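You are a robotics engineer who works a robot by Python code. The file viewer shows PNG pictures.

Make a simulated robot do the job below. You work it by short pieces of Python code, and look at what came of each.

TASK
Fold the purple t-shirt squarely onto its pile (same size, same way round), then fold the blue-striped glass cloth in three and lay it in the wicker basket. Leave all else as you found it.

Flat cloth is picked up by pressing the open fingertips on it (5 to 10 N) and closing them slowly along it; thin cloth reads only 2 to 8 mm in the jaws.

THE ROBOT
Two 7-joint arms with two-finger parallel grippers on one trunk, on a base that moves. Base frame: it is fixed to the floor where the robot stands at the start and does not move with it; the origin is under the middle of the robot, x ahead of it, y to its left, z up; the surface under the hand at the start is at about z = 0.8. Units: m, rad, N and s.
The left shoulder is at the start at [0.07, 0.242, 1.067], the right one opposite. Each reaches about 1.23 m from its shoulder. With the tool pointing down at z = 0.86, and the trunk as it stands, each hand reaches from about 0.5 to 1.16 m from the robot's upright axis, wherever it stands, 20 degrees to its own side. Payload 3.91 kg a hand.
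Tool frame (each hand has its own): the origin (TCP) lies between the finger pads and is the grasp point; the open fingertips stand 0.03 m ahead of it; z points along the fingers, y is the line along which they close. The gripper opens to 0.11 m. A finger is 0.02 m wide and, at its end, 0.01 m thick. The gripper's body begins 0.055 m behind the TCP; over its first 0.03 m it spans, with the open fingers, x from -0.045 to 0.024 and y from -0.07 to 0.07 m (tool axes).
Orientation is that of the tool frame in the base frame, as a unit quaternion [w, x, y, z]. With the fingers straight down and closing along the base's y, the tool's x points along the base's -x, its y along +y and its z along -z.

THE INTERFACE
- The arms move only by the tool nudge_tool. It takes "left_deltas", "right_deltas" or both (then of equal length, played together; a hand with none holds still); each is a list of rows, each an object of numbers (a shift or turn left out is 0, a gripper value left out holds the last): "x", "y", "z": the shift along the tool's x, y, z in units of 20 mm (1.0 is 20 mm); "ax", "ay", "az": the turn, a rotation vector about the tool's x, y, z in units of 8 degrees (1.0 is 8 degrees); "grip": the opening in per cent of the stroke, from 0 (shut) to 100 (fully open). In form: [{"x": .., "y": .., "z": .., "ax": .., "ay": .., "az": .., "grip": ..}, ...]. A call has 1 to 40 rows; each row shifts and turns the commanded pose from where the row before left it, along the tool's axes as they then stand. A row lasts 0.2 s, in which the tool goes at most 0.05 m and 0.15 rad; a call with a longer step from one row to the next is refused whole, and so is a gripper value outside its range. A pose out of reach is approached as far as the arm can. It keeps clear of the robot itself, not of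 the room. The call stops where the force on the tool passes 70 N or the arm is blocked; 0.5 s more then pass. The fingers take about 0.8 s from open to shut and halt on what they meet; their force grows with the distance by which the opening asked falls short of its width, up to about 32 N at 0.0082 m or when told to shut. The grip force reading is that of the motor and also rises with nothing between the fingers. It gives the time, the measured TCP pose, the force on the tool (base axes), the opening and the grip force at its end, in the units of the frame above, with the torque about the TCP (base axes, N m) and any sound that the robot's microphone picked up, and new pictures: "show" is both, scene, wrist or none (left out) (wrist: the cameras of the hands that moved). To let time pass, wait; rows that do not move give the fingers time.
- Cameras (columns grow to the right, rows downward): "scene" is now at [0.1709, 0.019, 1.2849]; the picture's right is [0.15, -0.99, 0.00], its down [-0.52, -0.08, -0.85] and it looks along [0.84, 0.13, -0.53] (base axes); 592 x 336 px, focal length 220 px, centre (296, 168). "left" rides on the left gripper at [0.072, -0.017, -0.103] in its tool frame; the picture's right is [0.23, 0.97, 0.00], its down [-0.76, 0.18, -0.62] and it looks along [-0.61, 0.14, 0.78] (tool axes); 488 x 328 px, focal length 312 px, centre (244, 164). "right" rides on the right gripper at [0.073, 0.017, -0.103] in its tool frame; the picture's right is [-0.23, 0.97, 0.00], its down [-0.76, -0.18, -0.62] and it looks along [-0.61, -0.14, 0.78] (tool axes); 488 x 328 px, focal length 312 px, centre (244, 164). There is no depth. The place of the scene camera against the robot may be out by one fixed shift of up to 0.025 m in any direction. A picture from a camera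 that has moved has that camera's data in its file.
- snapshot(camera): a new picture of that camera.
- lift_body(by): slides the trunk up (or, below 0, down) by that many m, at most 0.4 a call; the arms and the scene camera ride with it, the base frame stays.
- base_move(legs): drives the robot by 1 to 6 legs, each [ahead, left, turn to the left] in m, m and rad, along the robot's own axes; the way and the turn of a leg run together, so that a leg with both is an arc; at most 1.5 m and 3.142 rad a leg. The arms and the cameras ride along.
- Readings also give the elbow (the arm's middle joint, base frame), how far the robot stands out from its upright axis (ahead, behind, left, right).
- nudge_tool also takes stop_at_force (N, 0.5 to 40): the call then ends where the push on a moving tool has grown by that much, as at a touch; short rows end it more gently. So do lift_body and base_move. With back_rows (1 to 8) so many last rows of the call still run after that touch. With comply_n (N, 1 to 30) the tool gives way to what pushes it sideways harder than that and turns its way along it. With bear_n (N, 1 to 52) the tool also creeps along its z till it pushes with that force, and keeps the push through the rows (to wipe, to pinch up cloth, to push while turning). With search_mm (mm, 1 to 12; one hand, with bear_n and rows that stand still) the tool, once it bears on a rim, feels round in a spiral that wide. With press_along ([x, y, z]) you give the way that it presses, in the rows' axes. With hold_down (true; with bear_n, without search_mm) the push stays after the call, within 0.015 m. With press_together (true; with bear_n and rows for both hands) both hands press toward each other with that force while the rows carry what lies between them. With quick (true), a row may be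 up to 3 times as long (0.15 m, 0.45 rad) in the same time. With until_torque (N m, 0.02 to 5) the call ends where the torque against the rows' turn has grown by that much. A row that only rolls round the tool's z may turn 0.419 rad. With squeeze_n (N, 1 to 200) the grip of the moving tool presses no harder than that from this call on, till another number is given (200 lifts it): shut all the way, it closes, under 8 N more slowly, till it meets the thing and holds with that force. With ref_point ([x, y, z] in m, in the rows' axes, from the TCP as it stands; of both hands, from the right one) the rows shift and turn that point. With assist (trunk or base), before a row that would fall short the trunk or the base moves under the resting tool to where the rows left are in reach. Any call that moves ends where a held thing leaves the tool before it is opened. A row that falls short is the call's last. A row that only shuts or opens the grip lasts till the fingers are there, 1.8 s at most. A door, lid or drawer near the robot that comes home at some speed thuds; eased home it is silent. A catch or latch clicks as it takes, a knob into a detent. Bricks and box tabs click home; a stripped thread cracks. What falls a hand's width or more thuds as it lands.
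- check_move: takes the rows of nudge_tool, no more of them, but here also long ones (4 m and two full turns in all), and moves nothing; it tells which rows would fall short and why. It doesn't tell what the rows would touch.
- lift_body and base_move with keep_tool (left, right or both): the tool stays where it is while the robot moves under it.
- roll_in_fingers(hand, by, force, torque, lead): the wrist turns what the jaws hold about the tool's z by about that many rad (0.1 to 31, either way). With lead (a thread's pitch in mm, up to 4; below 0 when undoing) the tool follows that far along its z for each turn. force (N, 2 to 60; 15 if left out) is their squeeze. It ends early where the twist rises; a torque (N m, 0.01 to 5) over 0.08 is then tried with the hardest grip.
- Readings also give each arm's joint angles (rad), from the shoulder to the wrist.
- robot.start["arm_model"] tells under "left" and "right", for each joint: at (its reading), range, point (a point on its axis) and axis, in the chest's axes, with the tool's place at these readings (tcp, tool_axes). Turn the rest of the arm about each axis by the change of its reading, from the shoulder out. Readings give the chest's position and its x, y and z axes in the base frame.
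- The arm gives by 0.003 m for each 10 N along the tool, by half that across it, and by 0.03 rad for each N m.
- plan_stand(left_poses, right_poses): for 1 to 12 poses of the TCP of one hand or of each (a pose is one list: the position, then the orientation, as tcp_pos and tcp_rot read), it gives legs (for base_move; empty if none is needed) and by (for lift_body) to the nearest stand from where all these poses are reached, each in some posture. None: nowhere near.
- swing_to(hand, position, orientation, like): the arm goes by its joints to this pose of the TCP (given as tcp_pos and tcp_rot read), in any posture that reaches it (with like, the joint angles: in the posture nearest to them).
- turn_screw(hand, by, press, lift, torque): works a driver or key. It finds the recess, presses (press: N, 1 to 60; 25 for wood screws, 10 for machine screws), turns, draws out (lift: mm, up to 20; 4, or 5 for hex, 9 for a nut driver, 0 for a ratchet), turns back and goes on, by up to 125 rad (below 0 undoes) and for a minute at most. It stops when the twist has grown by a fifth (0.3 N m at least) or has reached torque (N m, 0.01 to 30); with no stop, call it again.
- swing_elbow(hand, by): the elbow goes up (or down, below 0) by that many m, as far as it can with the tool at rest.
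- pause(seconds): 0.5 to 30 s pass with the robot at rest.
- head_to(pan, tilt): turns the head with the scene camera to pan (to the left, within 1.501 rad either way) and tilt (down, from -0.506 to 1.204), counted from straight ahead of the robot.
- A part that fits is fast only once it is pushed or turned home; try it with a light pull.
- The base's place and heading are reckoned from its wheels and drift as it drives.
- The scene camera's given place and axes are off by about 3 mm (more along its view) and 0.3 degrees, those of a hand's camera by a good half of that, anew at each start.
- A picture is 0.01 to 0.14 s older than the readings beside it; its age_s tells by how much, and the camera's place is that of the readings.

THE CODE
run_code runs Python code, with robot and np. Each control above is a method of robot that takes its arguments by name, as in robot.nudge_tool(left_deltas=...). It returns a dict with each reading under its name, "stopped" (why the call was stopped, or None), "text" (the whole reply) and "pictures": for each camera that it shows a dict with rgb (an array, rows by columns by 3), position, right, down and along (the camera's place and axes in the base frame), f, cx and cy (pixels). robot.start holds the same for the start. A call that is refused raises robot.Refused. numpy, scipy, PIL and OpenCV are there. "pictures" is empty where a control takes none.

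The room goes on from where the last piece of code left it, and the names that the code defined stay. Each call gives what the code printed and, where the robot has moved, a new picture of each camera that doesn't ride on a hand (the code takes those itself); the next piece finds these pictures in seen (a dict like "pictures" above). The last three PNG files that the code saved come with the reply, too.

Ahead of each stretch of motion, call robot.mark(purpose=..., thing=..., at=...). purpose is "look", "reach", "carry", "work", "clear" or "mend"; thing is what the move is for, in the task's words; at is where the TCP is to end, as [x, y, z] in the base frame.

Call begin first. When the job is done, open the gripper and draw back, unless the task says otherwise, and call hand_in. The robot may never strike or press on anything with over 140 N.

Request:
begin()

```text
The code runs in /workdir/runs/start0.
time: 0.0
left_tcp_pos: [0.6801, 0.5035, 1.0035]
left_tcp_rot: [-0.001, 0.0, 1.0, 0.0]
left_ft_force: [0.0, 0.0, 0.0]
left_torque: [0.0, 0.0, 0.0]
left_finger_gap: 0.1098
left_finger_force: 0.1
left_joint angles: [1.913, 1.295, -1.716, 1.897, 1.714, -1.71, 0.606]
left_elbow: [0.244, 0.753, 1.123]
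right_tcp_pos: [0.737, -0.2175, 0.9885]
right_tcp_rot: [-0.001, 0.001, 1.0, -0.001]
right_ft_force: [0.0, 0.0, 0.0]
right_torque: [0.0, 0.0, 0.0]
right_finger_gap: 0.1098
right_finger_force: 0.0
right_joint angles: [1.667, 0.859, -1.464, 1.895, 1.682, -1.716, 1.049]
right_elbow: [0.449, -0.628, 1.107]
trunk travel left (down, up): [-0.512, 0.428]
robot x, y, heading: [-0.0015, 0.0025, 0.0]
stands out: [0.8, 0.27, 0.84, 0.71]
chest position: [0.0091, 0.0017, 1.0659]
chest axes: [[1.0, -0.0001, -0.0085], [0.0001, 1.0, -0.0016], [0.0085, 0.0016, 1.0]]
head pan, tilt: [0.154, 0.546]
at 0 s; pictures: scene
```

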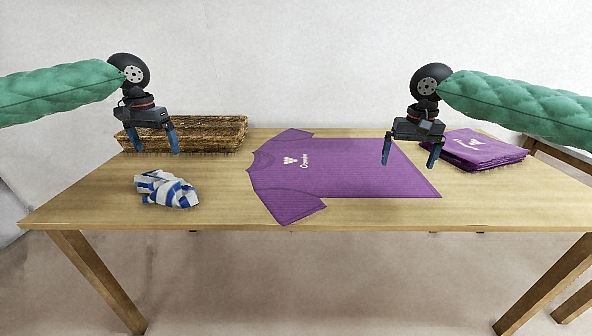

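```python
from PIL import Image
import json
print(robot.start.keys())
print(robot.start['arm_model'])
def save(p,name,s=3):
    im=Image.fromarray(p['rgb']); im=im.resize((im.width*s,im.height*s),Image.LANCZOS); im.save(name)
P={}
for c in ['scene','left','right']:
    r=robot.snapshot(camera=c)
    P[c]=r['pictures'][c]
    print(c,{k:v for k,v in P[c].items() if k!='rgb'})
    save(P[c],c+'.png',3 if c=='scene' else 2)
print(r['text'])
```

```text
dict_keys(['stopped', 'text', 'time', 'left_tcp_pos', 'left_tcp_rot', 'left_ft_force', 'left_torque', 'left_finger_gap', 'left_finger_force', 'left_joint angles', 'left_elbow', 'right_tcp_pos', 'right_tcp_rot', 'right_ft_force', 'right_torque', 'right_finger_gap', 'right_finger_force', 'right_joint angles', 'right_elbow', 'trunk travel left (down, up)', 'robot x, y, heading', 'stands out', 'chest position', 'chest axes', 'head pan, tilt', 'pictures', 'arm_model'])
{'left': {'at': [1.91358, 1.29451, -1.71566, 1.897, 1.71374, -1.71095, 0.60615], 'range': [[-1.15192, 2.96706], [-0.40143, 2.56563], [-2.56563, 2.56563], [0.03491, 2.51327], [-2.86234, 2.86234], [-2.00713, 2.00713], [-3.00197, 3.00197]], 'point': [[0.0609, 0.1542, 0.0015], [0.0609, 0.2408, 0.0016], [0.1025, 0.3969, 0.0171], [0.2345, 0.751, 0.0604], [0.3844, 0.6915, 0.0901], [0.6599, 0.4999, 0.1413], [0.6608, 0.5001, 0.0863]], 'axis': [[0.0, -1.0, -0.0016], [-0.3441, -0.0015, 0.9389], [-0.2562, -0.9619, -0.0954], [0.2101, 0.0409, -0.9768], [-0.8117, 0.5642, -0.1509], [-0.5693, -0.822, -0.011], [-0.0156, -0.0026, 0.9999]], 'slides': [False, False, False, False, False, False, False], 'tcp': [0.6629, 0.5004, -0.0487], 'tool_axes': [[-0.9999, -0.0004, -0.0156], [-0.0004, 1.0, 0.0026], [0.0156, 0.0026, -0.9999]]}, 'right': {'at': [1.66609, 0.8587, -1.46451, 1.89473, 1.68197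, -1.71618, 1.04824], 'range': [[-1.15192, 2.96706], [-0.40143, 2.56563], [-2.56563, 2.56563], [0.03491, 2.51327], [-2.86234, 2.86234], [-2.00713, 2.00713], [-3.00197, 3.00197]], 'point': [[0.0609, -0.1575, 0.001], [0.0609, -0.2442, 0.0009], [0.1663, -0.367, 0.0117], [0.4397, -0.6295, 0.0437], [0.55, -0.5117, 0.0728], [0.7171, -0.2209, 0.1251], [0.718, -0.2208, 0.0701]], 'axis': [[0.0, -1.0, -0.0016], [0.1037, 0.0016, -0.9946], [0.6499, -0.7571, 0.0666], [-0.183, -0.0709, 0.9805], [0.4924, 0.8567, 0.1539], [0.8659, -0.5, 0.0124], [0.0153, 0.0017, -0.9999]], 'slides': [False, False, False, False, False, False, False], 'tcp': [0.72, -0.2205, -0.0649], 'tool_axes': [[-0.9999, 0.0011, -0.0153], [0.001, 1.0, 0.0017], [0.0153, 0.0017, -0.9999]]}}
scene {'position': array([0.1709, 0.019 , 1.2849]), 'right': array([ 1.528e-01, -9.883e-01,  2.000e-04]), 'down': array([-0.5207, -0.0807, -0.8499]), 'along': array([ 0.84  ,  0.1297, -0.5269]), 'f': 220.0, 'cx': 296.0, 'cy': 168.0, 'age_s': 0.016}
left {'position': array([0.608 , 0.4867, 1.107 ]), 'right': array([-2.293e-01,  9.734e-01, -5.000e-04]), 'down': array([0.7625, 0.1798, 0.6215]), 'along': array([ 0.605 ,  0.1421, -0.7834]), 'f': 312.2, 'cx': 244.0, 'cy': 164.0, 'age_s': 0.042}
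right {'position': array([ 0.665 , -0.201 ,  1.0923]), 'right': array([ 0.2267,  0.974 , -0.0022]), 'down': array([ 0.7631, -0.1762,  0.6218]), 'along': array([ 0.6052, -0.1426, -0.7832]), 'f': 312.2, 'cx': 244.0, 'cy': 164.0, 'age_s': 0.025}
taken
at 0 s; pictures: scene.png, left.png, right.png
```

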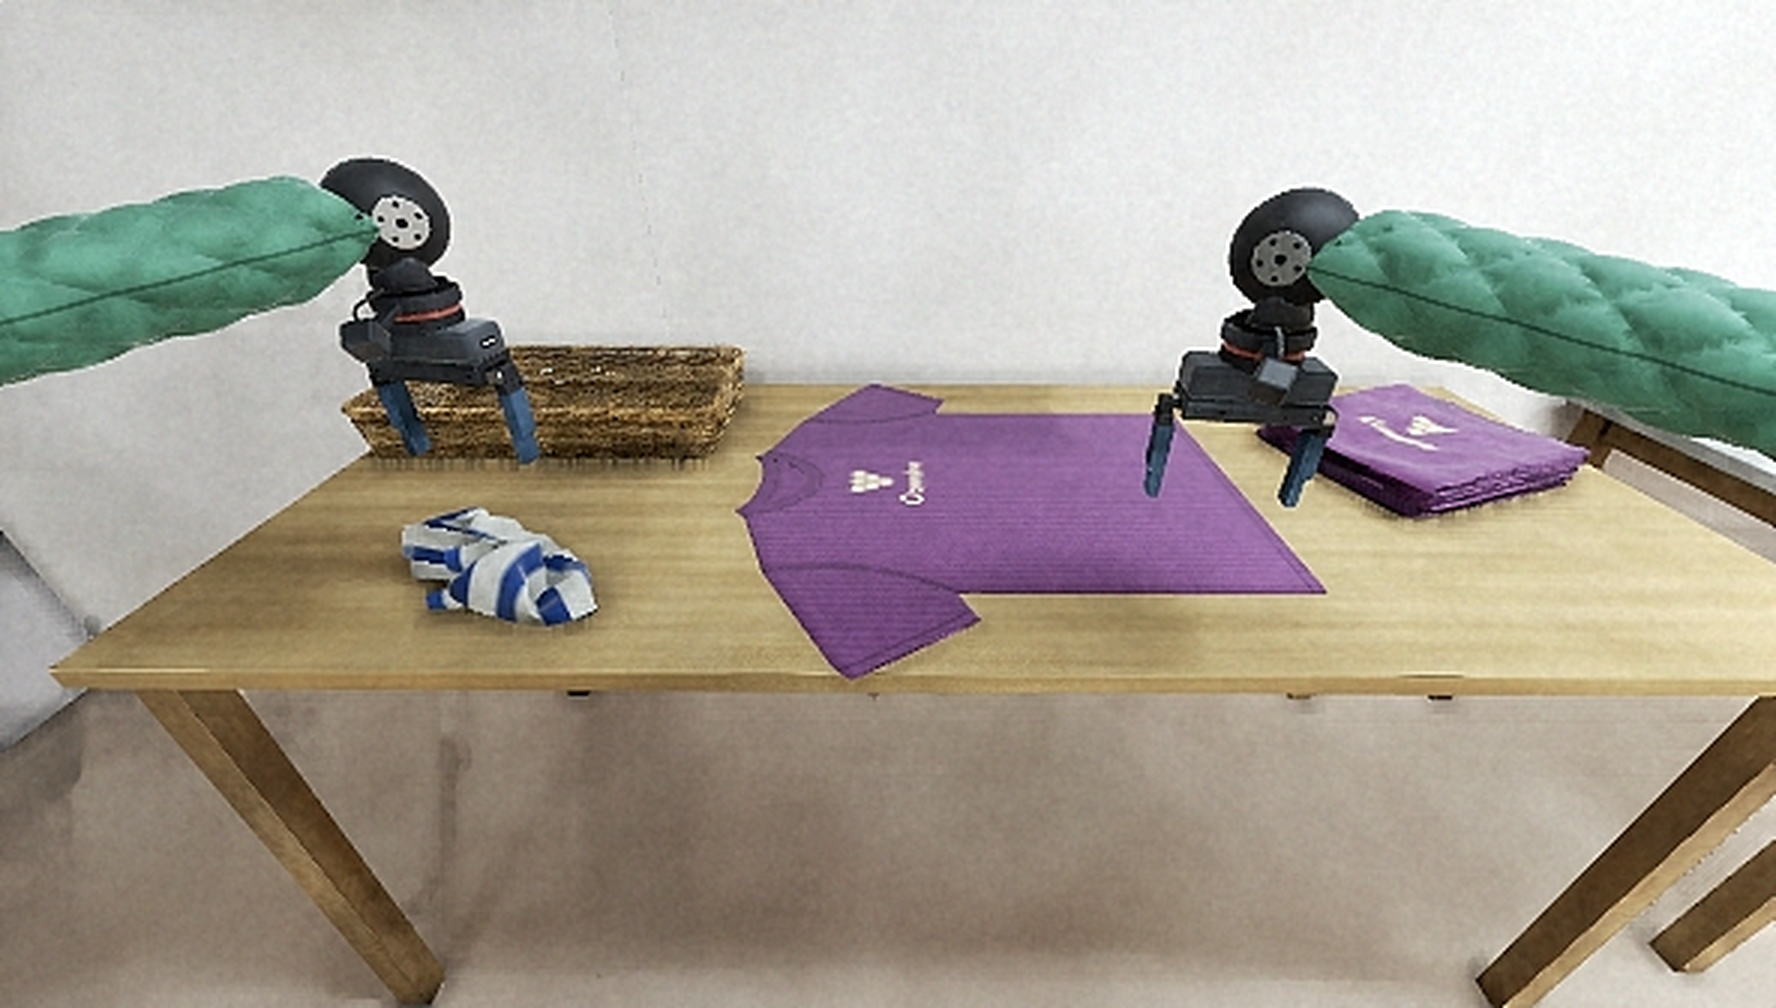

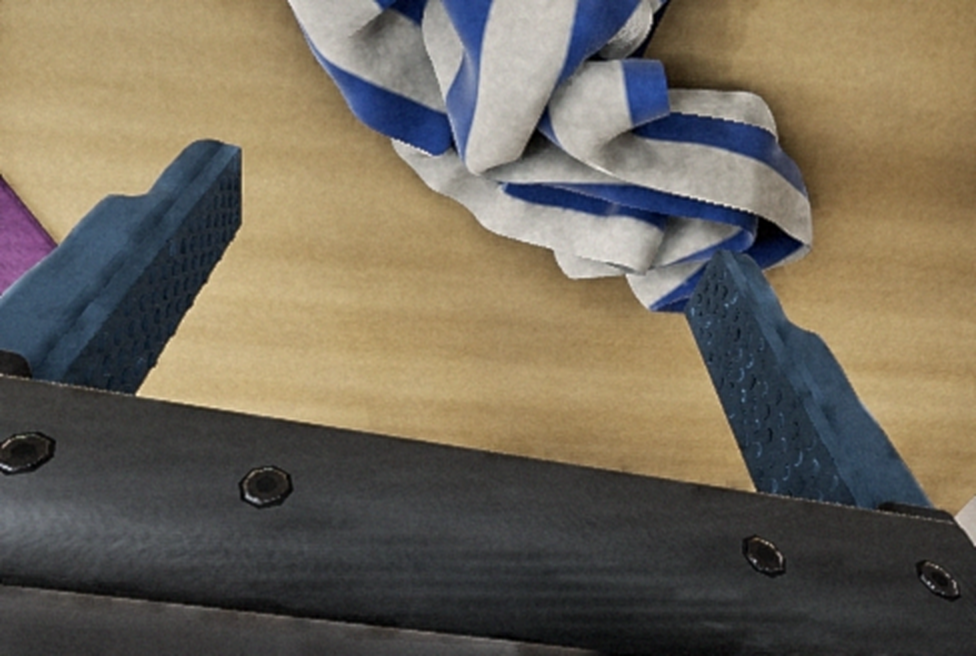

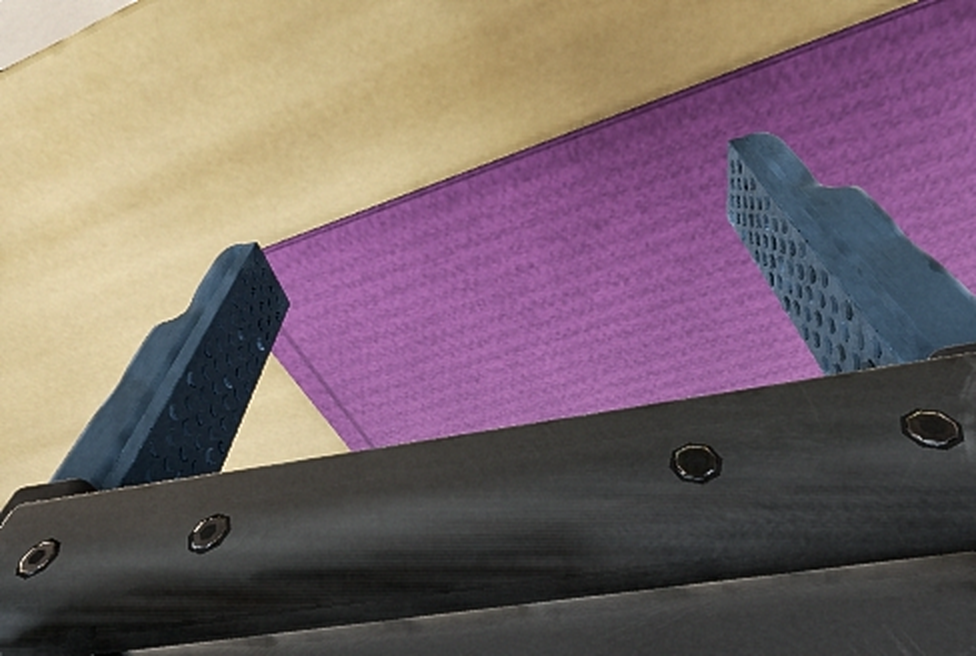

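```python
import cv2
from scipy.spatial.transform import Rotation as Rot
def ray(p,u,v):
    d=np.array(p['along'])+np.array(p['right'])*(u-p['cx'])/p['f']+np.array(p['down'])*(v-p['cy'])/p['f']
    return np.array(p['position']),d
def px2(p,u,v,z=0.8):
    o,d=ray(p,u,v); t=(z-o[2])/d[2]; return o+t*d
def proj(p,X):
    X=np.asarray(X,float)-p['position']
    a=X@p['along']; return np.stack([p['cx']+p['f']*(X@p['right'])/a, p['cy']+p['f']*(X@p['down'])/a],-1)
def ortho(p,xr,yr,z=0.8,res=0.001,grid=0.1,name=None):
    xs=np.arange(xr[1],xr[0],-res); ys=np.arange(yr[1],yr[0],-res)
    Y,X=np.meshgrid(ys,xs)
    W=np.stack([X,Y,np.full_like(X,z)],-1)
    uv=proj(p,W).astype(np.float32)
    a=(W-p['position'])@p['along']
    uv[a<=0]=-100
    im=cv2.remap(np.ascontiguousarray(p['rgb']),uv[...,0]-0.5,uv[...,1]-0.5,cv2.INTER_CUBIC)
    if grid:
        ov=im.copy()
        for x in np.arange(np.ceil(xr[0]/grid)*grid,xr[1],grid):
            r=int(round((xr[1]-x)/res)); cv2.line(ov,(0,r),(im.shape[1],r),(255,255,255),1); cv2.putText(im,'%.2f'%x,(2,r-2),0,0.45,(255,0,0),1); cv2.putText(ov,'%.2f'%x,(2,r-2),0,0.45,(255,0,0),1)
        for y in np.arange(np.ceil(yr[0]/grid)*grid,yr[1],grid):
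            c=int(round((yr[1]-y)/res)); cv2.line(ov,(c,0),(c,im.shape[0]),(255,255,255),1); cv2.putText(im,'%.2f'%y,(c+2,12),0,0.45,(255,0,0),1); cv2.putText(ov,'%.2f'%y,(c+2,12),0,0.45,(255,0,0),1)
        im=cv2.addWeighted(im,0.65,ov,0.35,0)
    if name: Image.fromarray(im).save(name)
    return im
ortho(P['scene'],(0.3,1.5),(-1.0,1.1),res=0.0012,name='o.png')
def crop(p,u0,v0,u1,v1,s,name):
    im=Image.fromarray(p['rgb'][v0:v1,u0:u1]); im.resize((im.width*s,im.height*s),Image.BICUBIC).save(name)
crop(P['scene'],400,110,560,190,9,'c.png')
crop(P['scene'],230,115,450,235,7,'c2.png')
```

```text
at 0 s; pictures: o.png, c.png, c2.png
```

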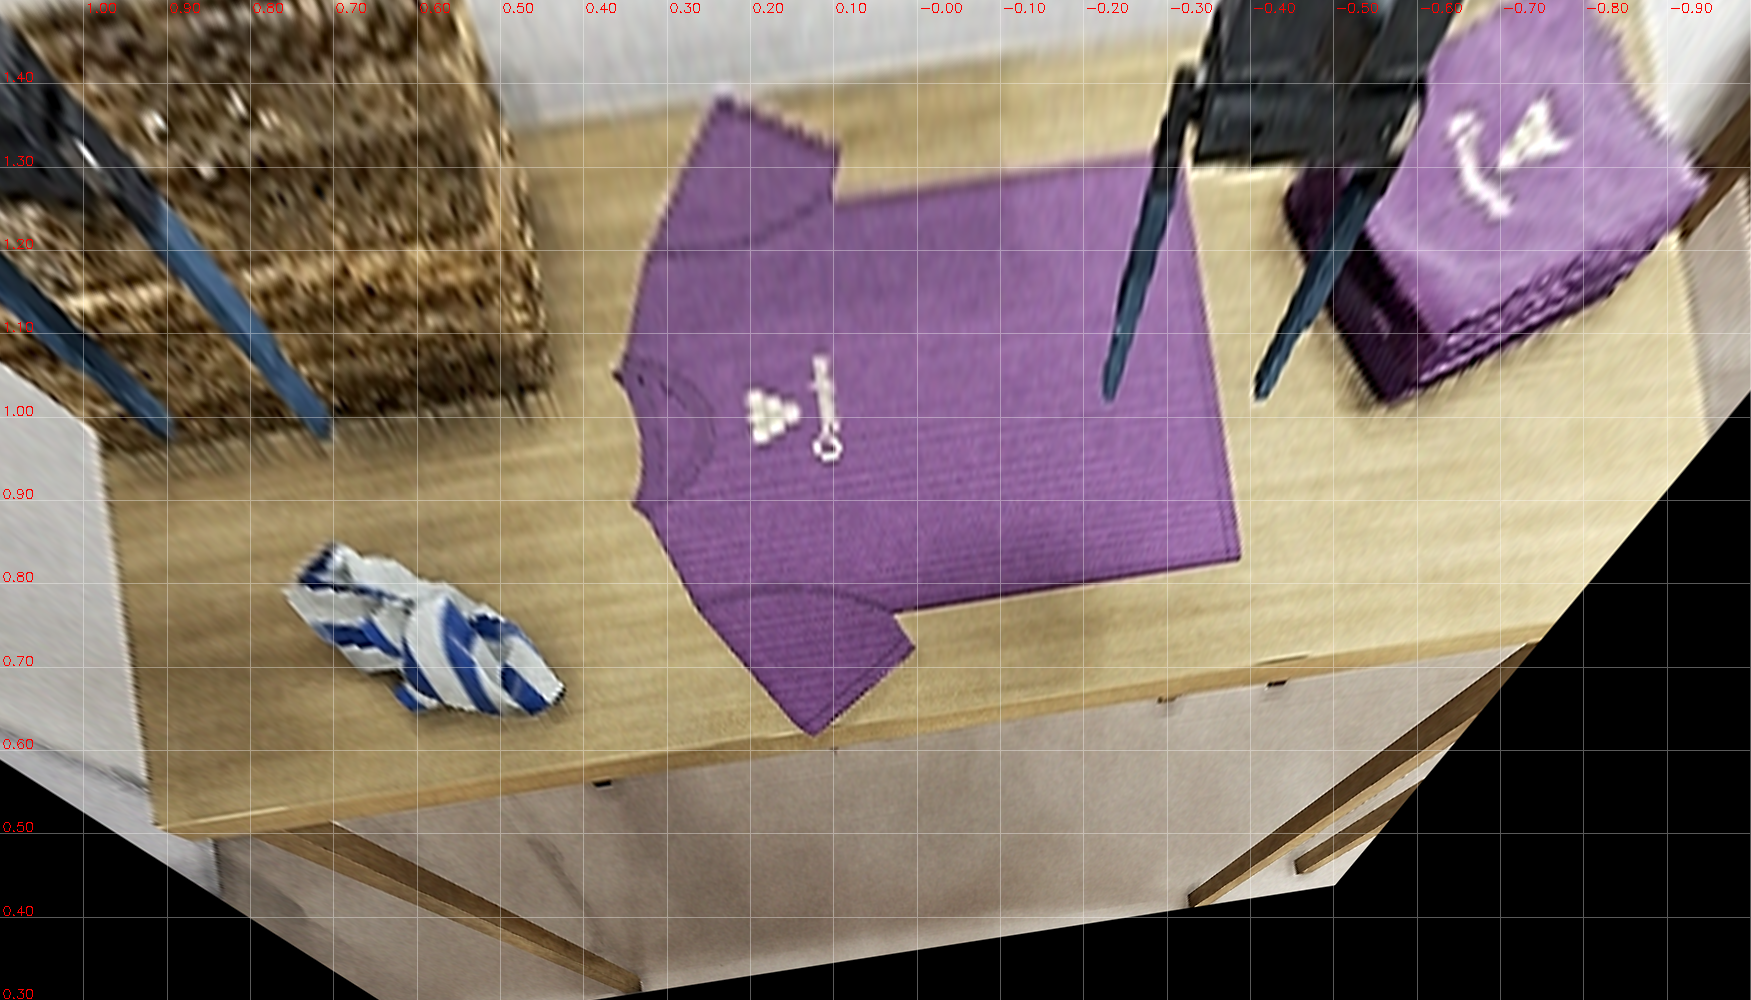

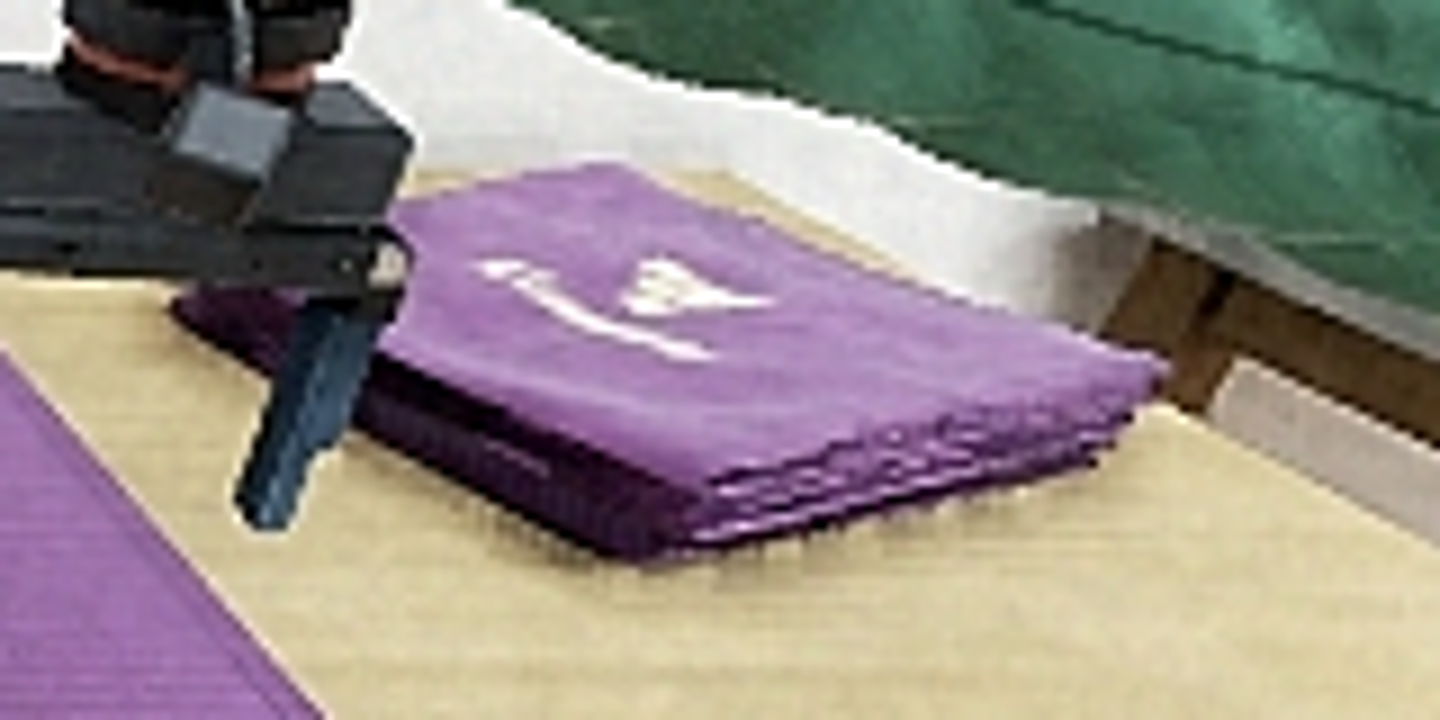

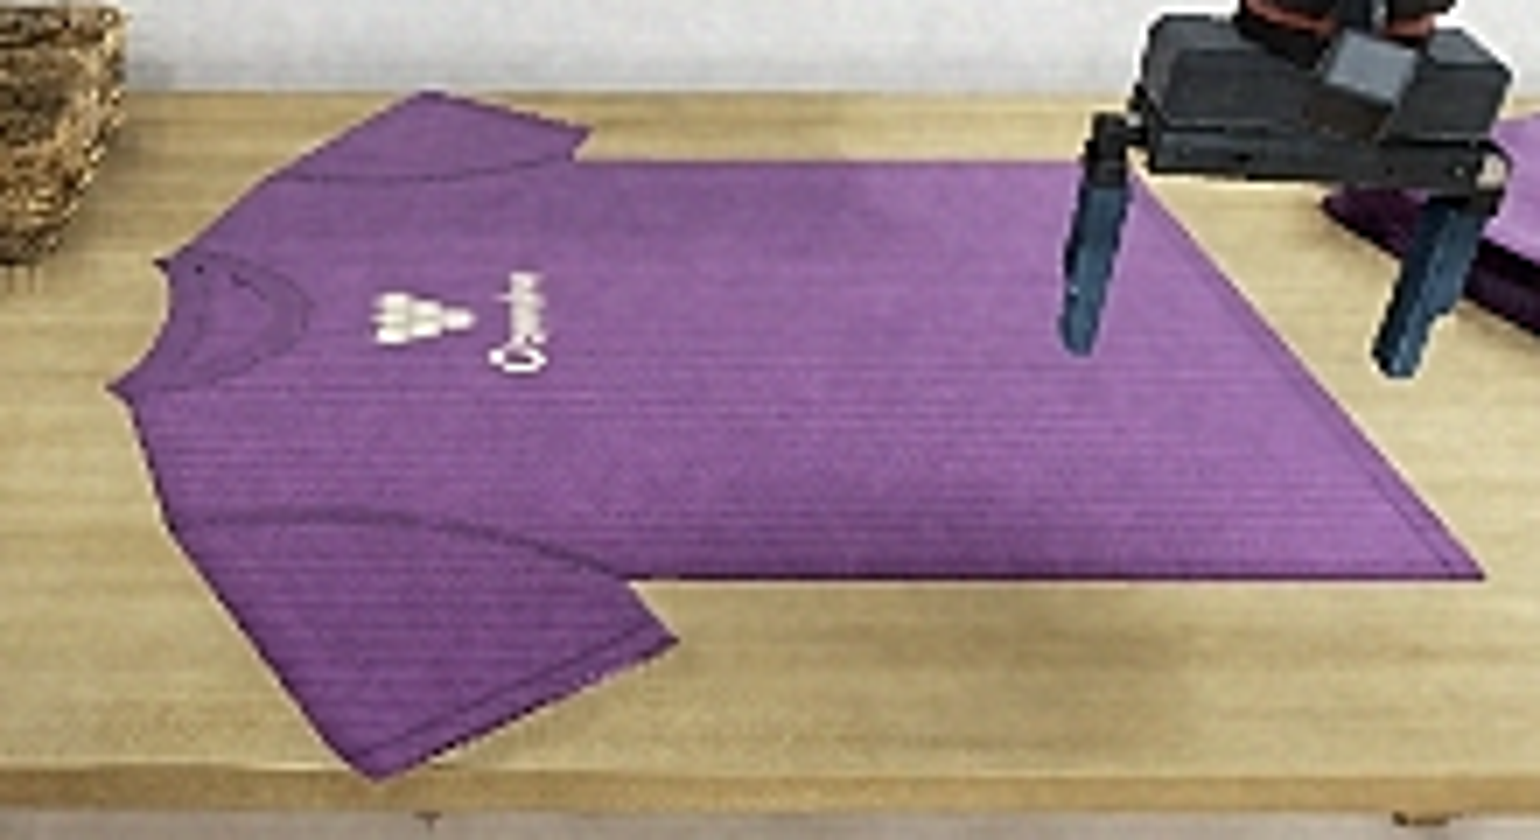

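```python
S=P['scene']
def avg(cam,n=6):
    ps=[robot.snapshot(camera=cam)['pictures'][cam] for i in range(n)]
    p=dict(ps[-1]); p['rgb']=np.clip(np.mean([q['rgb'].astype(float) for q in ps],0),0,255).astype(np.uint8); return p
S=avg('scene',8)
def mark(p,pts,u0,v0,u1,v1,s,name):
    im=np.array(Image.fromarray(p['rgb'][v0:v1,u0:u1]).resize(((u1-u0)*s,(v1-v0)*s),Image.BICUBIC))
    for X in pts:
        u,v=proj(p,X); cv2.circle(im,(int((u-u0)*s),int((v-v0)*s)),3,(255,0,0),-1)
    if name: Image.fromarray(im).save(name)
    return im
def tips(pos,gap=0.11):
    return [np.array(pos)+np.array([dx,s*(gap/2+dy),-0.03]) for s in(1,-1) for dx in(-0.01,0.01) for dy in (0,0.01)]
a=mark(S,tips(robot.start['left_tcp_pos']),115,110,195,170,10,None)
b=mark(S,tips(robot.start['right_tcp_pos']),370,120,450,180,10,None)
Image.fromarray(np.hstack([a,b])).save('c.png')
crop(S,400,110,560,190,9,'c2.png')
# near side edge of shirt in right cam vs. scene
R=P['right']
for z in [0.78,0.79,0.8,0.81,0.82]:
    print(z,[px2(R,u/2,v/2,z).round(3) for u,v in [(265,250),(915,2),(272,347),(352,451)]], [px2(S,u,v,z).round(3) for u,v in [(230+1487/7,115+579/7),(230+630/7,115+579/7)]])
```

```text
0.78 [array([ 0.821, -0.371,  0.78 ]), array([ 0.767, -0.028,  0.78 ]), array([ 0.89 , -0.399,  0.78 ]), array([ 0.999, -0.385,  0.78 ])] [array([ 0.857, -0.405,  0.78 ]), array([0.79 , 0.028, 0.78 ])]
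0.79 [array([ 0.816, -0.366,  0.79 ]), array([ 0.764, -0.033,  0.79 ]), array([ 0.883, -0.393,  0.79 ]), array([ 0.988, -0.379,  0.79 ])] [array([ 0.843, -0.397,  0.79 ]), array([0.777, 0.027, 0.79 ])]
0.8 [array([ 0.811, -0.36 ,  0.8  ]), array([ 0.76 , -0.039,  0.8  ]), array([ 0.876, -0.387,  0.8  ]), array([ 0.978, -0.373,  0.8  ])] [array([ 0.829, -0.388,  0.8  ]), array([0.765, 0.027, 0.8  ])]
0.81 [array([ 0.806, -0.355,  0.81 ]), array([ 0.757, -0.044,  0.81 ]), array([ 0.868, -0.38 ,  0.81 ]), array([ 0.967, -0.368,  0.81 ])] [array([ 0.816, -0.38 ,  0.81 ]), array([0.753, 0.027, 0.81 ])]
0.82 [array([ 0.801, -0.349,  0.82 ]), array([ 0.754, -0.05 ,  0.82 ]), array([ 0.861, -0.374,  0.82 ]), array([ 0.956, -0.362,  0.82 ])] [array([ 0.802, -0.372,  0.82 ]), array([0.741, 0.027, 0.82 ])]
at 0 s; pictures: c.png, c2.png
```

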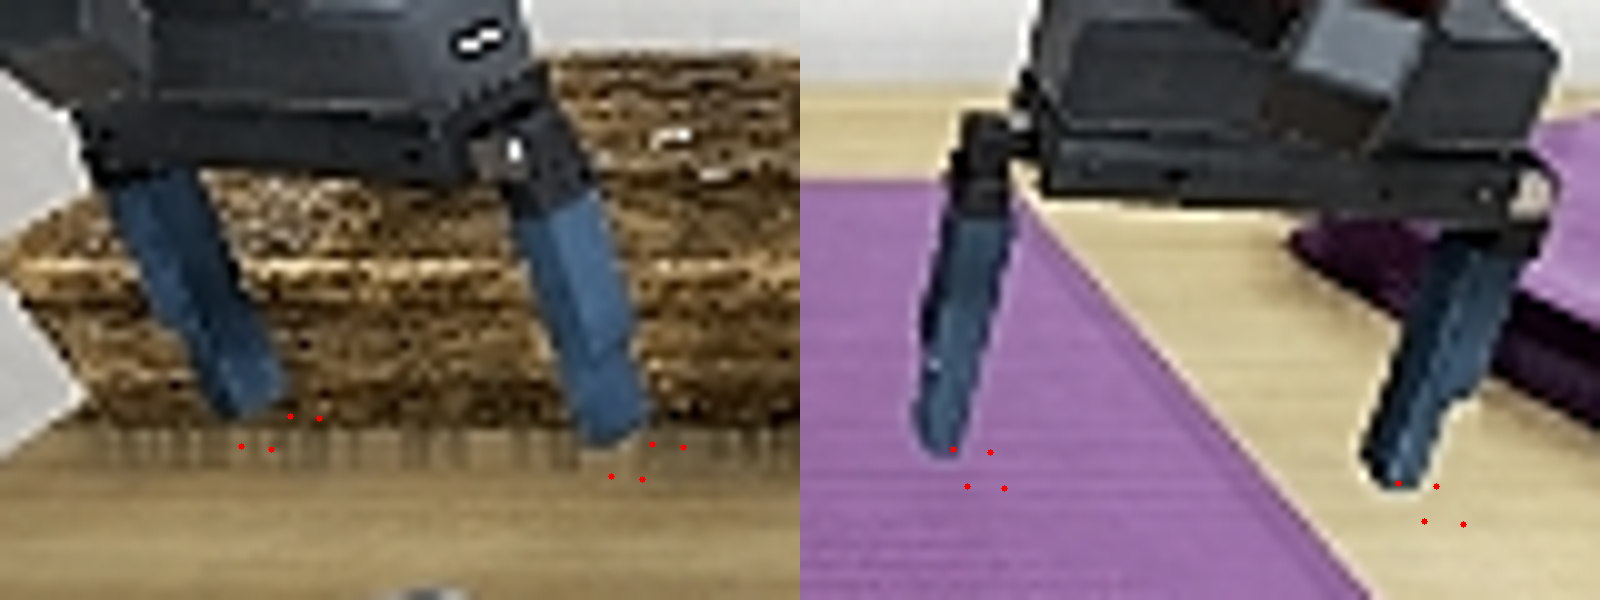

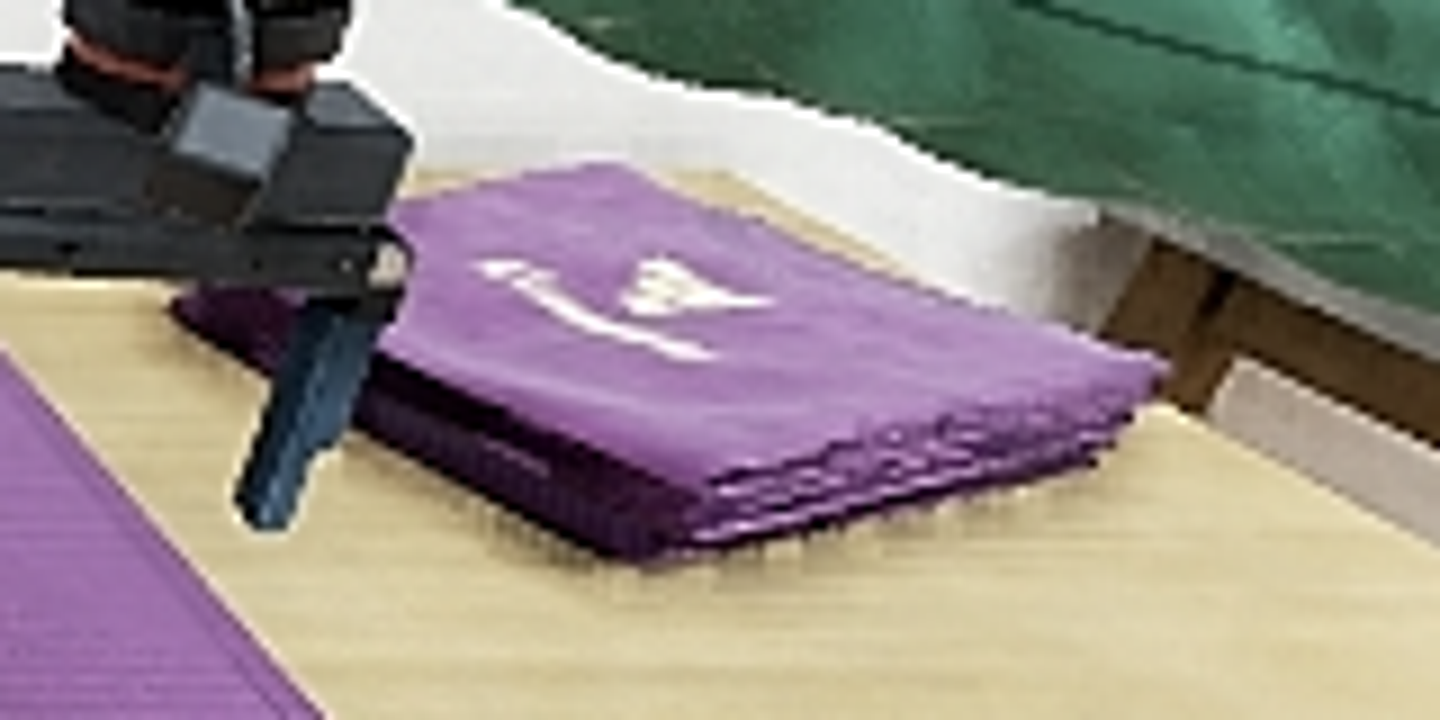

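```python
from scipy.optimize import least_squares
L0=np.array(robot.start['left_tcp_pos']);R0=np.array(robot.start['right_tcp_pos'])
obs=[(L0+[-0.009,0.06,-0.03],(115+22.9,110+41.6)),(L0+[-0.009,-0.06,-0.03],(115+60.0,110+44.8)),
     (R0+[-0.009,0.06,-0.03],(370+14.0,120+45.7)),(R0+[-0.009,-0.06,-0.03],(370+59.8,120+48.9))]
def sh(p,d):
    q=dict(p); q['position']=np.array(p['position'])+d; return q
f=lambda d:np.concatenate([proj(sh(S,d),X)-uv for X,uv in obs])
o=least_squares(f,np.zeros(3)); print(o.x,o.fun.round(2))
DS=o.x
S1=sh(S,DS)
for z in [0.78,0.79,0.8,0.81]:
    print(z,[px2(R,u/2,v/2,z).round(3) for u,v in [(265,250),(915,2),(272,347),(352,451)]], [px2(S1,u,v,z).round(3) for u,v in [(230+1487/7,115+579/7),(230+630/7,115+579/7),(230+1140/7,115+180/7)]])
print(robot.check_move(left_deltas=[{'x':-20,'z':7}])['text'])
print(robot.plan_stand(left_poses=[[1.3,0.3,0.83,0,0,1,0],[0.8,0.25,0.83,0,0,1,0]],right_poses=[[1.3,-0.3,0.83,0,0,1,0]]))
```

```text
[-0.00553672 -0.01174839 -0.00566716] [ 0.13  0.22 -0.19 -0.05  0.23 -0.21 -0.16  0.05]
0.78 [array([ 0.821, -0.371,  0.78 ]), array([ 0.767, -0.028,  0.78 ]), array([ 0.89 , -0.399,  0.78 ]), array([ 0.999, -0.385,  0.78 ])] [array([ 0.843, -0.412,  0.78 ]), array([0.777, 0.016, 0.78 ]), array([ 1.317, -0.343,  0.78 ])]
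0.79 [array([ 0.816, -0.366,  0.79 ]), array([ 0.764, -0.033,  0.79 ]), array([ 0.883, -0.393,  0.79 ]), array([ 0.988, -0.379,  0.79 ])] [array([ 0.83 , -0.404,  0.79 ]), array([0.765, 0.016, 0.79 ]), array([ 1.294, -0.336,  0.79 ])]
0.8 [array([ 0.811, -0.36 ,  0.8  ]), array([ 0.76 , -0.039,  0.8  ]), array([ 0.876, -0.387,  0.8  ]), array([ 0.978, -0.373,  0.8  ])] [array([ 0.816, -0.395,  0.8  ]), array([0.753, 0.015, 0.8  ]), array([ 1.271, -0.329,  0.8  ])]
0.81 [array([ 0.806, -0.355,  0.81 ]), array([ 0.757, -0.044,  0.81 ]), array([ 0.868, -0.38 ,  0.81 ]), array([ 0.967, -0.368,  0.81 ])] [array([ 0.803, -0.387,  0.81 ]), array([0.74 , 0.015, 0.81 ]), array([ 1.248, -0.322,  0.81 ])]
every row is in reach
{'stopped': None, 'text': 'legs: [[0.45, -0.15, 0.0]]\nby: 0.2', 'legs': [[0.45, -0.15, 0.0]], 'by': 0.2, 'pictures': {}}
at 0 s; pictures: scene
```

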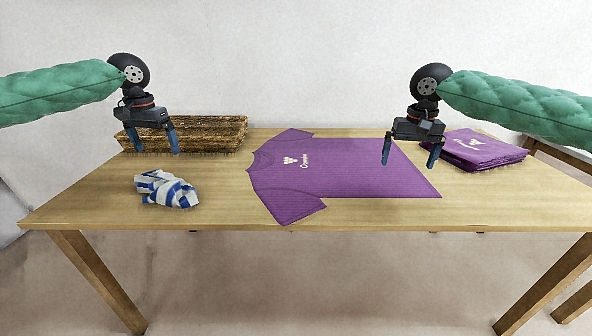

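```python
TH=0.1535
def Rz(a): return np.array([[np.cos(a),-np.sin(a),0],[np.sin(a),np.cos(a),0],[0,0,1]])
RT=Rz(TH)
def toT(X): return np.asarray(X)@RT
def toB(X): return np.asarray(X)@RT.T
def camT(p,d=None):
    q=dict(p)
    q['position']=toT(np.array(p['position'])+(0 if d is None else d))
    for k in('right','down','along'): q[k]=toT(p[k])
    return q
ST=camT(S,DS)
ortho(ST,(0.5,1.5),(-1.15,0.95),res=0.0012,name='o.png')
pts={'near hem':(1487,579),'near pit':(628,579),'near cuff low':(680,640),'near cuff tip':(378,783),'near shoulder':(170,527),'near neck':(105,388),'far neck':(152,261),'far shoulder':(268,180),'far cuff tip':(428,90),'far cuff low':(594,128),'far pit':(575,160),'far hem':(1120,160)}
for k,(u,v) in pts.items(): print(k,px2(ST,230+u/7,115+v/7,0.802).round(3))
for k,(u,v) in {'pile bl near':(640,570),'pile bl far':(168,308),'pile br':(1100,462)}.items(): print(k,px2(ST,400+u/9,110+v/9,0.802).round(3))
for z in(0.84,0.85,0.86):
  print(z,[px2(ST,400+u/9,110+v/9,z).round(3) for u,v in [(700,487),(1170,365),(612,160)]])
AM=robot.start['arm_model']
def fk(h,q,full=False):
    m=AM[h]; Rm=np.eye(3); t=np.zeros(3); pts=[];axs=[]
    for i in range(7):
        p=Rm@np.array(m['point'][i])+t; a=Rm@np.array(m['axis'][i]); a/=np.linalg.norm(a)
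        pts.append(p);axs.append(a)
        Ri=Rot.from_rotvec(a*(q[i]-m['at'][i])).as_matrix()
        Rm=Ri@Rm; t=Ri@(t-p)+p
    pos=Rm@np.array(m['tcp'])+t; ori=Rm@np.array(m['tool_axes']).T
    return (pos,ori,np.array(pts),np.array(axs)) if full else (pos,ori)
for h in('left','right'):
    p=np.array(AM[h]['point']); print(np.linalg.norm(p[3]-p[1]),np.linalg.norm(p[5]-p[3]),np.linalg.norm(np.array(AM[h]['tcp'])-p[5]))
```

```text
near hem [ 0.744 -0.513  0.802]
near pit [ 0.744 -0.098  0.802]
near cuff low [ 0.7   -0.118  0.802]
near cuff tip [0.613 0.016 0.802]
near shoulder [0.785 0.129 0.802]
near neck [0.916 0.188 0.802]
far neck [1.073 0.188 0.802]
far shoulder [1.201 0.124 0.802]
far cuff tip [1.379 0.01  0.802]
far cuff low [ 1.298 -0.123  0.802]
far pit [ 1.237 -0.104  0.802]
far hem [ 1.237 -0.515  0.802]
pile bl near [ 0.894 -0.712  0.802]
pile bl far [ 1.16  -0.63   0.802]
pile br [ 0.989 -0.998  0.802]
0.84 [array([ 0.902, -0.728,  0.84 ]), array([ 1.017, -1.036,  0.84 ]), array([ 1.284, -0.943,  0.84 ])]
0.85 [array([ 0.885, -0.711,  0.85 ]), array([ 0.998, -1.012,  0.85 ]), array([ 1.258, -0.922,  0.85 ])]
0.86 [array([ 0.868, -0.695,  0.86 ]), array([ 0.978, -0.989,  0.86 ]), array([ 1.233, -0.901,  0.86 ])]
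0.5421240079538998 0.5005608654299695 0.19002434054615214
0.5420123338080047 0.5005303986772431 0.19002255129326098
at 0 s; pictures: o.png
```

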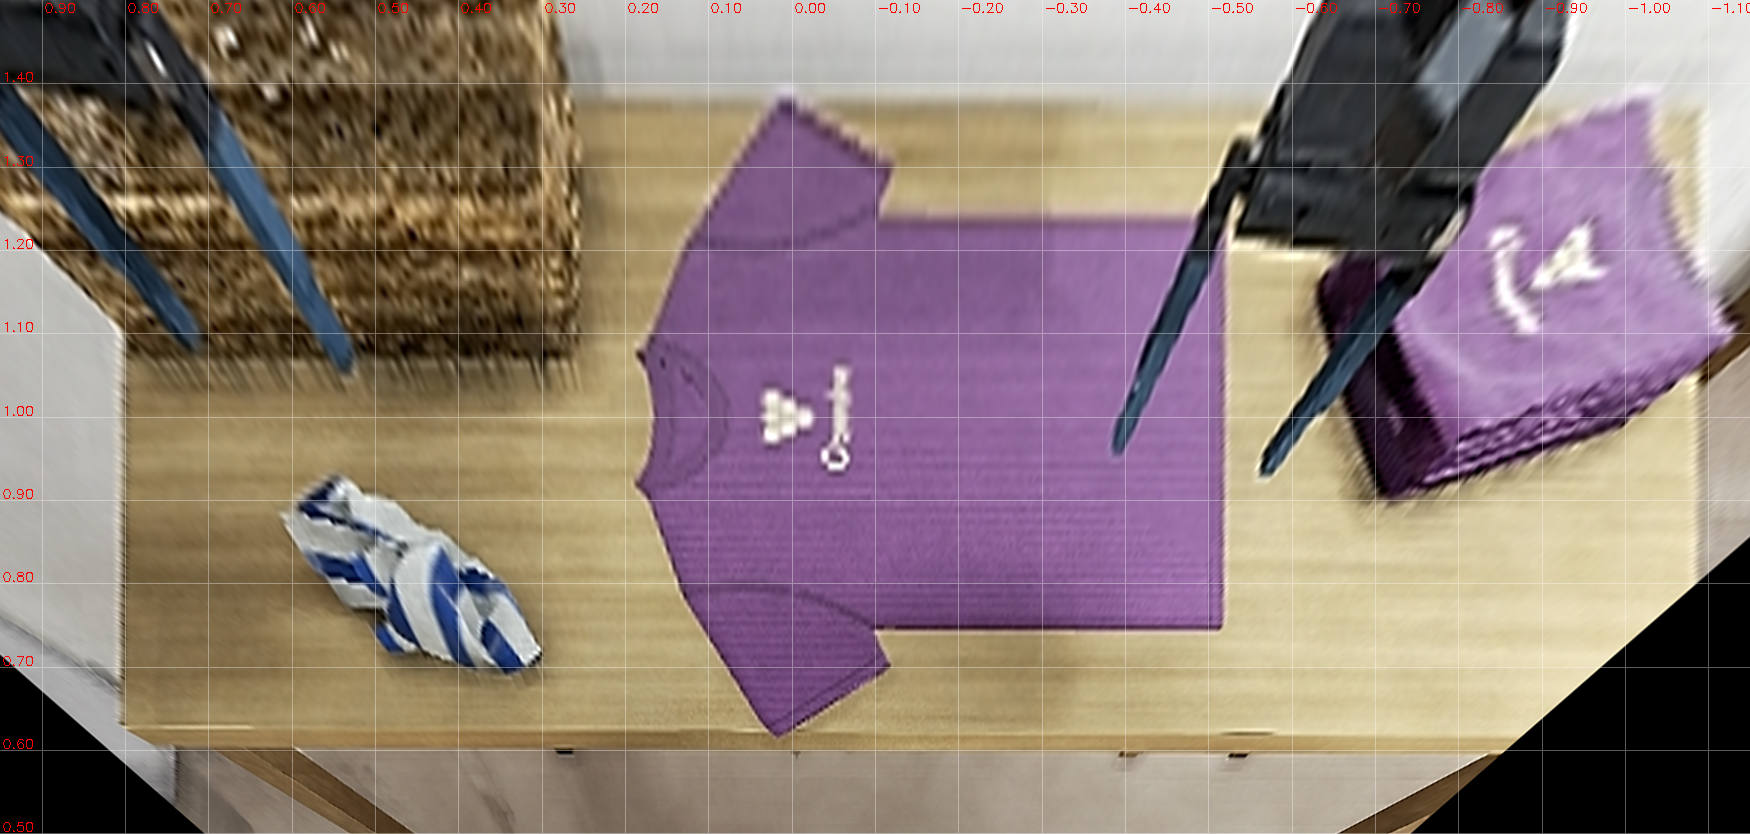

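```python
import os
print(os.cpu_count())
tgt=toB([0.25,-0.16,0])
robot.mark(purpose='reach',thing='purple t-shirt',at=[float(x) for x in toB([0.93,0.34,1.30])])
r=robot.lift_body(by=0.30); print(r['text'])
# arc leg: chord direction is heading + half the turn
d=tgt[:2]-np.array(r['robot x, y, heading'][:2]); print(d)
r=robot.base_move(legs=[[float(np.cos(TH/2)*d[0]+np.sin(TH/2)*d[1]),float(-np.sin(TH/2)*d[0]+np.cos(TH/2)*d[1]),TH]]); print(r['text'])
r=robot.head_to(pan=0.0,tilt=0.9); print(r['text'])
S=r['pictures']['scene']; print({k:v for k,v in S.items() if k!='rgb'})
save(S,'scene.png',3)
```

```text
2
time: 4.3
left_tcp_pos: [0.6807, 0.5037, 1.3028]
left_tcp_rot: [-0.001, 0.0, 1.0, -0.001]
left_ft_force: [-0.3, 0.2, 0.2]
left_torque: [-0.03, -0.03, 0.0]
left_finger_gap: 0.1098
left_finger_force: 0.1
left_joint angles: [1.897, 1.299, -1.7, 1.902, 1.71, -1.712, 0.609]
left_elbow: [0.2429, 0.754, 1.422]
right_tcp_pos: [0.7374, -0.2171, 1.2878]
right_tcp_rot: [-0.002, 0.001, 1.0, -0.001]
right_ft_force: [0.1, -0.4, -0.2]
right_torque: [0.06, 0.01, -0.01]
right_finger_gap: 0.1098
right_finger_force: 0.1
right_joint angles: [1.66, 0.86, -1.461, 1.901, 1.679, -1.717, 1.052]
right_elbow: [0.448, -0.629, 1.407]
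trunk travel left (down, up): [-0.812, 0.128]
robot x, y, heading: [-0.0015, 0.0025, 0.0]
stands out: [0.8, 0.27, 0.84, 0.71]
chest position: [0.0118, 0.0022, 1.3679]
chest axes: [[1.0, -0.0001, -0.0086], [0.0001, 1.0, -0.0016], [0.0086, 0.0016, 1.0]]
head pan, tilt: [0.154, 0.546]
[ 0.27302416 -0.12239424]
time: 7.7
left_tcp_pos: [0.8693, 0.4833, 1.304]
left_tcp_rot: [-0.001, -0.078, 0.997, -0.001]
left_ft_force: [0.5, 0.4, -0.1]
left_torque: [-0.05, 0.07, -0.01]
left_finger_gap: 0.1098
left_finger_force: 0.1
left_joint angles: [1.897, 1.3, -1.698, 1.904, 1.71, -1.714, 0.609]
left_elbow: [0.399, 0.662, 1.422]
right_tcp_pos: [1.0369, -0.2203, 1.2896]
right_tcp_rot: [-0.001, -0.077, 0.997, -0.002]
right_ft_force: [0.0, 0.0, 0.1]
right_torque: [0.02, 0.0, 0.01]
right_finger_gap: 0.1098
right_finger_force: 0.0
right_joint angles: [1.662, 0.862, -1.461, 1.902, 1.679, -1.717, 1.052]
right_elbow: [0.817, -0.672, 1.407]
trunk travel left (down, up): [-0.814, 0.126]
robot x, y, heading: [0.2781, -0.1199, 0.156]
stands out: [0.8, 0.27, 0.84, 0.71]
chest position: [0.2869, -0.1158, 1.368]
chest axes: [[0.988, 0.1545, -0.0079], [-0.1545, 0.988, -0.002], [0.0075, 0.0032, 1.0]]
head pan, tilt: [0.154, 0.546]
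time: 8.9
left_tcp_pos: [0.8706, 0.4829, 1.3032]
left_tcp_rot: [-0.001, -0.078, 0.997, -0.001]
left_ft_force: [-0.1, 0.5, 0.3]
left_torque: [-0.06, 0.0, 0.0]
left_finger_gap: 0.1098
left_finger_force: 0.1
left_joint angles: [1.897, 1.3, -1.7, 1.904, 1.71, -1.714, 0.609]
left_elbow: [0.399, 0.662, 1.422]
right_tcp_pos: [1.0385, -0.2207, 1.2883]
right_tcp_rot: [-0.002, -0.077, 0.997, -0.001]
right_ft_force: [0.1, -0.1, -0.1]
right_torque: [0.01, 0.01, 0.0]
right_finger_gap: 0.1098
right_finger_force: 0.1
right_joint angles: [1.66, 0.862, -1.461, 1.901, 1.679, -1.717, 1.052]
right_elbow: [0.816, -0.672, 1.407]
trunk travel left (down, up): [-0.814, 0.126]
robot x, y, heading: [0.2778, -0.1198, 0.156]
stands out: [0.8, 0.27, 0.84, 0.71]
chest position: [0.2879, -0.1161, 1.368]
chest axes: [[0.988, 0.1544, -0.0088], [-0.1544, 0.988, -0.0015], [0.0084, 0.0029, 1.0]]
head pan, tilt: [0.002, 0.902]
{'position': array([ 0.4286, -0.0937,  1.5508]), 'right': array([ 0.156 , -0.9878,  0.0015]), 'down': array([-0.7801, -0.1241, -0.6132]), 'along': array([ 0.6059,  0.0945, -0.7899]), 'f': 220.0, 'cx': 296.0, 'cy': 168.0, 'age_s': 0.031}
at 9 s; pictures: scene, scene.png
```

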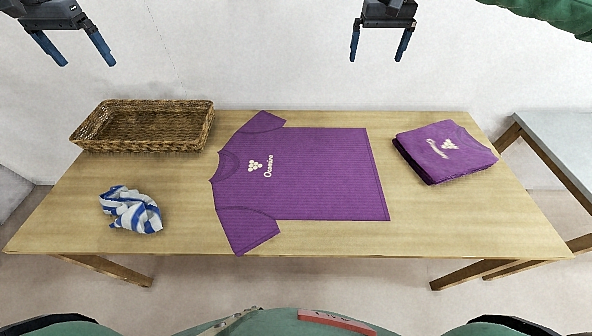

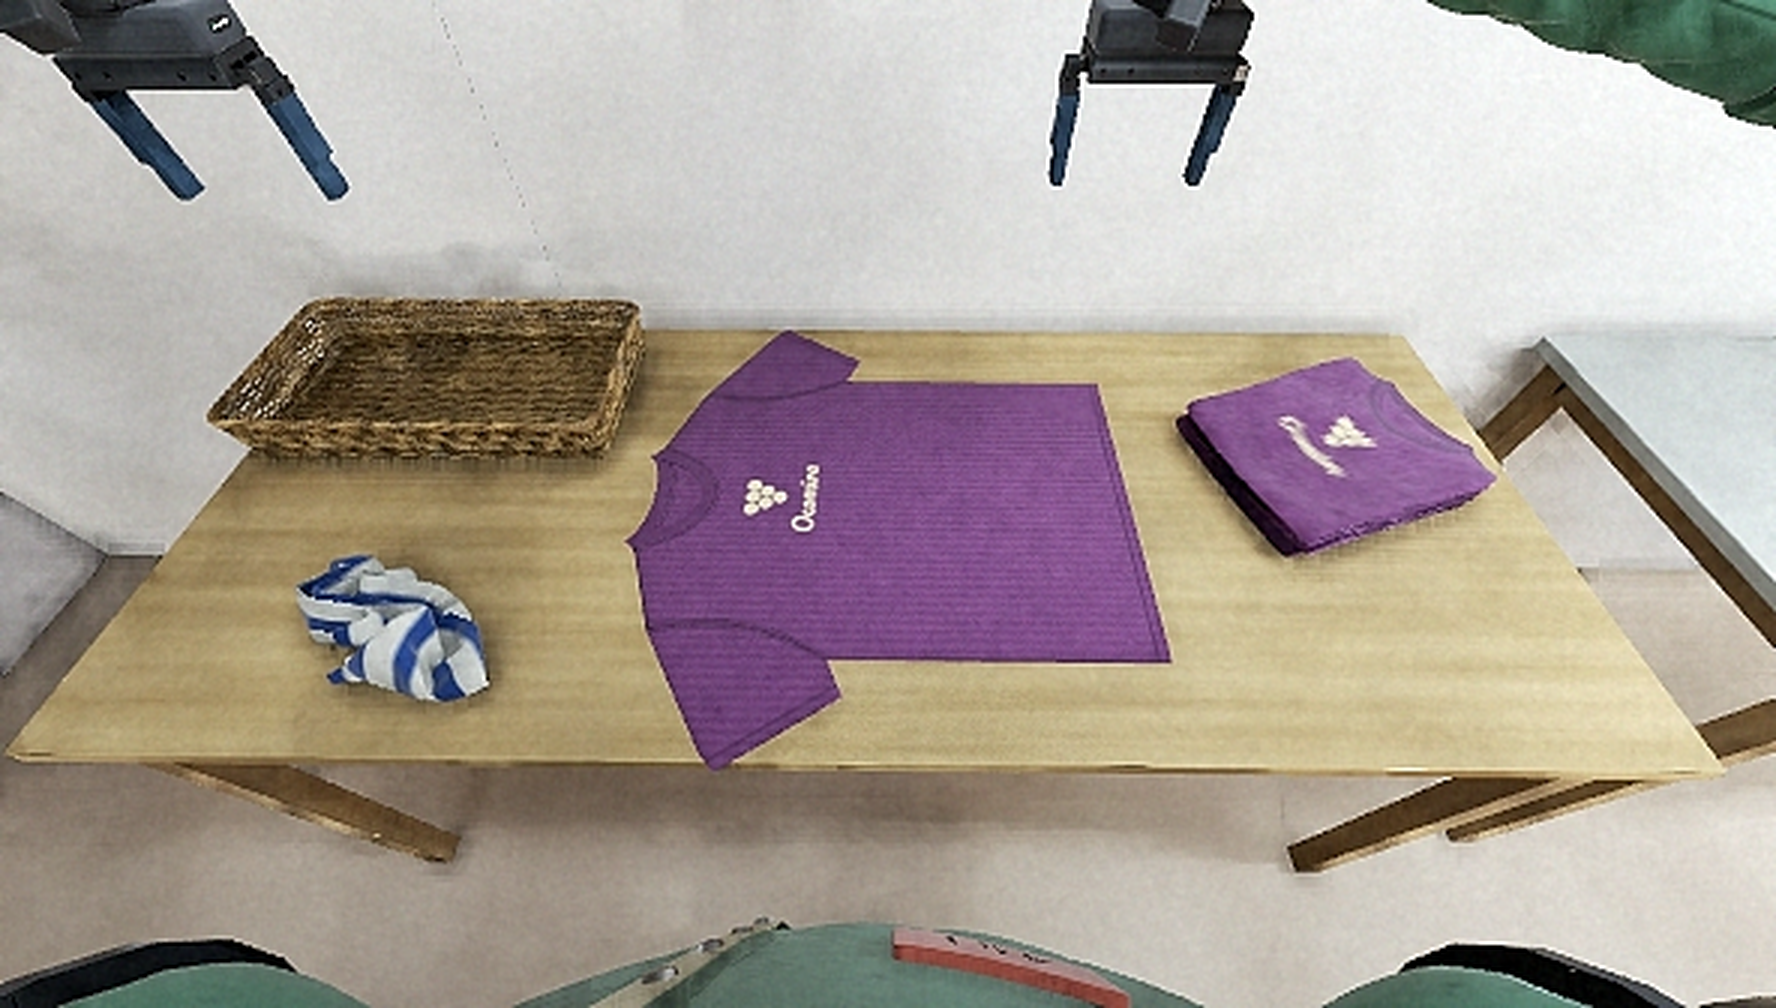

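```python
S0=P['scene']
S=avg('scene',4)
st=r
def q2R(q): return Rot.from_quat([q[1],q[2],q[3],q[0]]).as_matrix()
def R2q(M):
    q=Rot.from_matrix(M).as_quat(); return [float(q[3]),float(q[0]),float(q[1]),float(q[2])]
def tipsT(st,h):
    M=q2R(st[h+'_tcp_rot']); g=st[h+'_finger_gap']
    return [np.array(st[h+'_tcp_pos'])+M@np.array([dx,s*(g/2+dy),0.03]) for s in(1,-1) for dx in(-0.009,0.009) for dy in (0,0.01)]
DSb=Rz(0.156)@DS
Sx=sh(S,DSb)
a=mark(Sx,tipsT(st,'left'),45,30,125,80,10,None)
b=mark(Sx,tipsT(st,'right'),340,30,420,80,10,None)
Image.fromarray(np.hstack([a,b])).save('c.png')
crop(S,380,105,515,195,11,'c2.png')
ST=camT(Sx)
ortho(ST,(0.5,1.5),(-1.15,0.95),res=0.0012,name='o.png');
```

```text
at 9 s; pictures: c.png, c2.png, o.png
```

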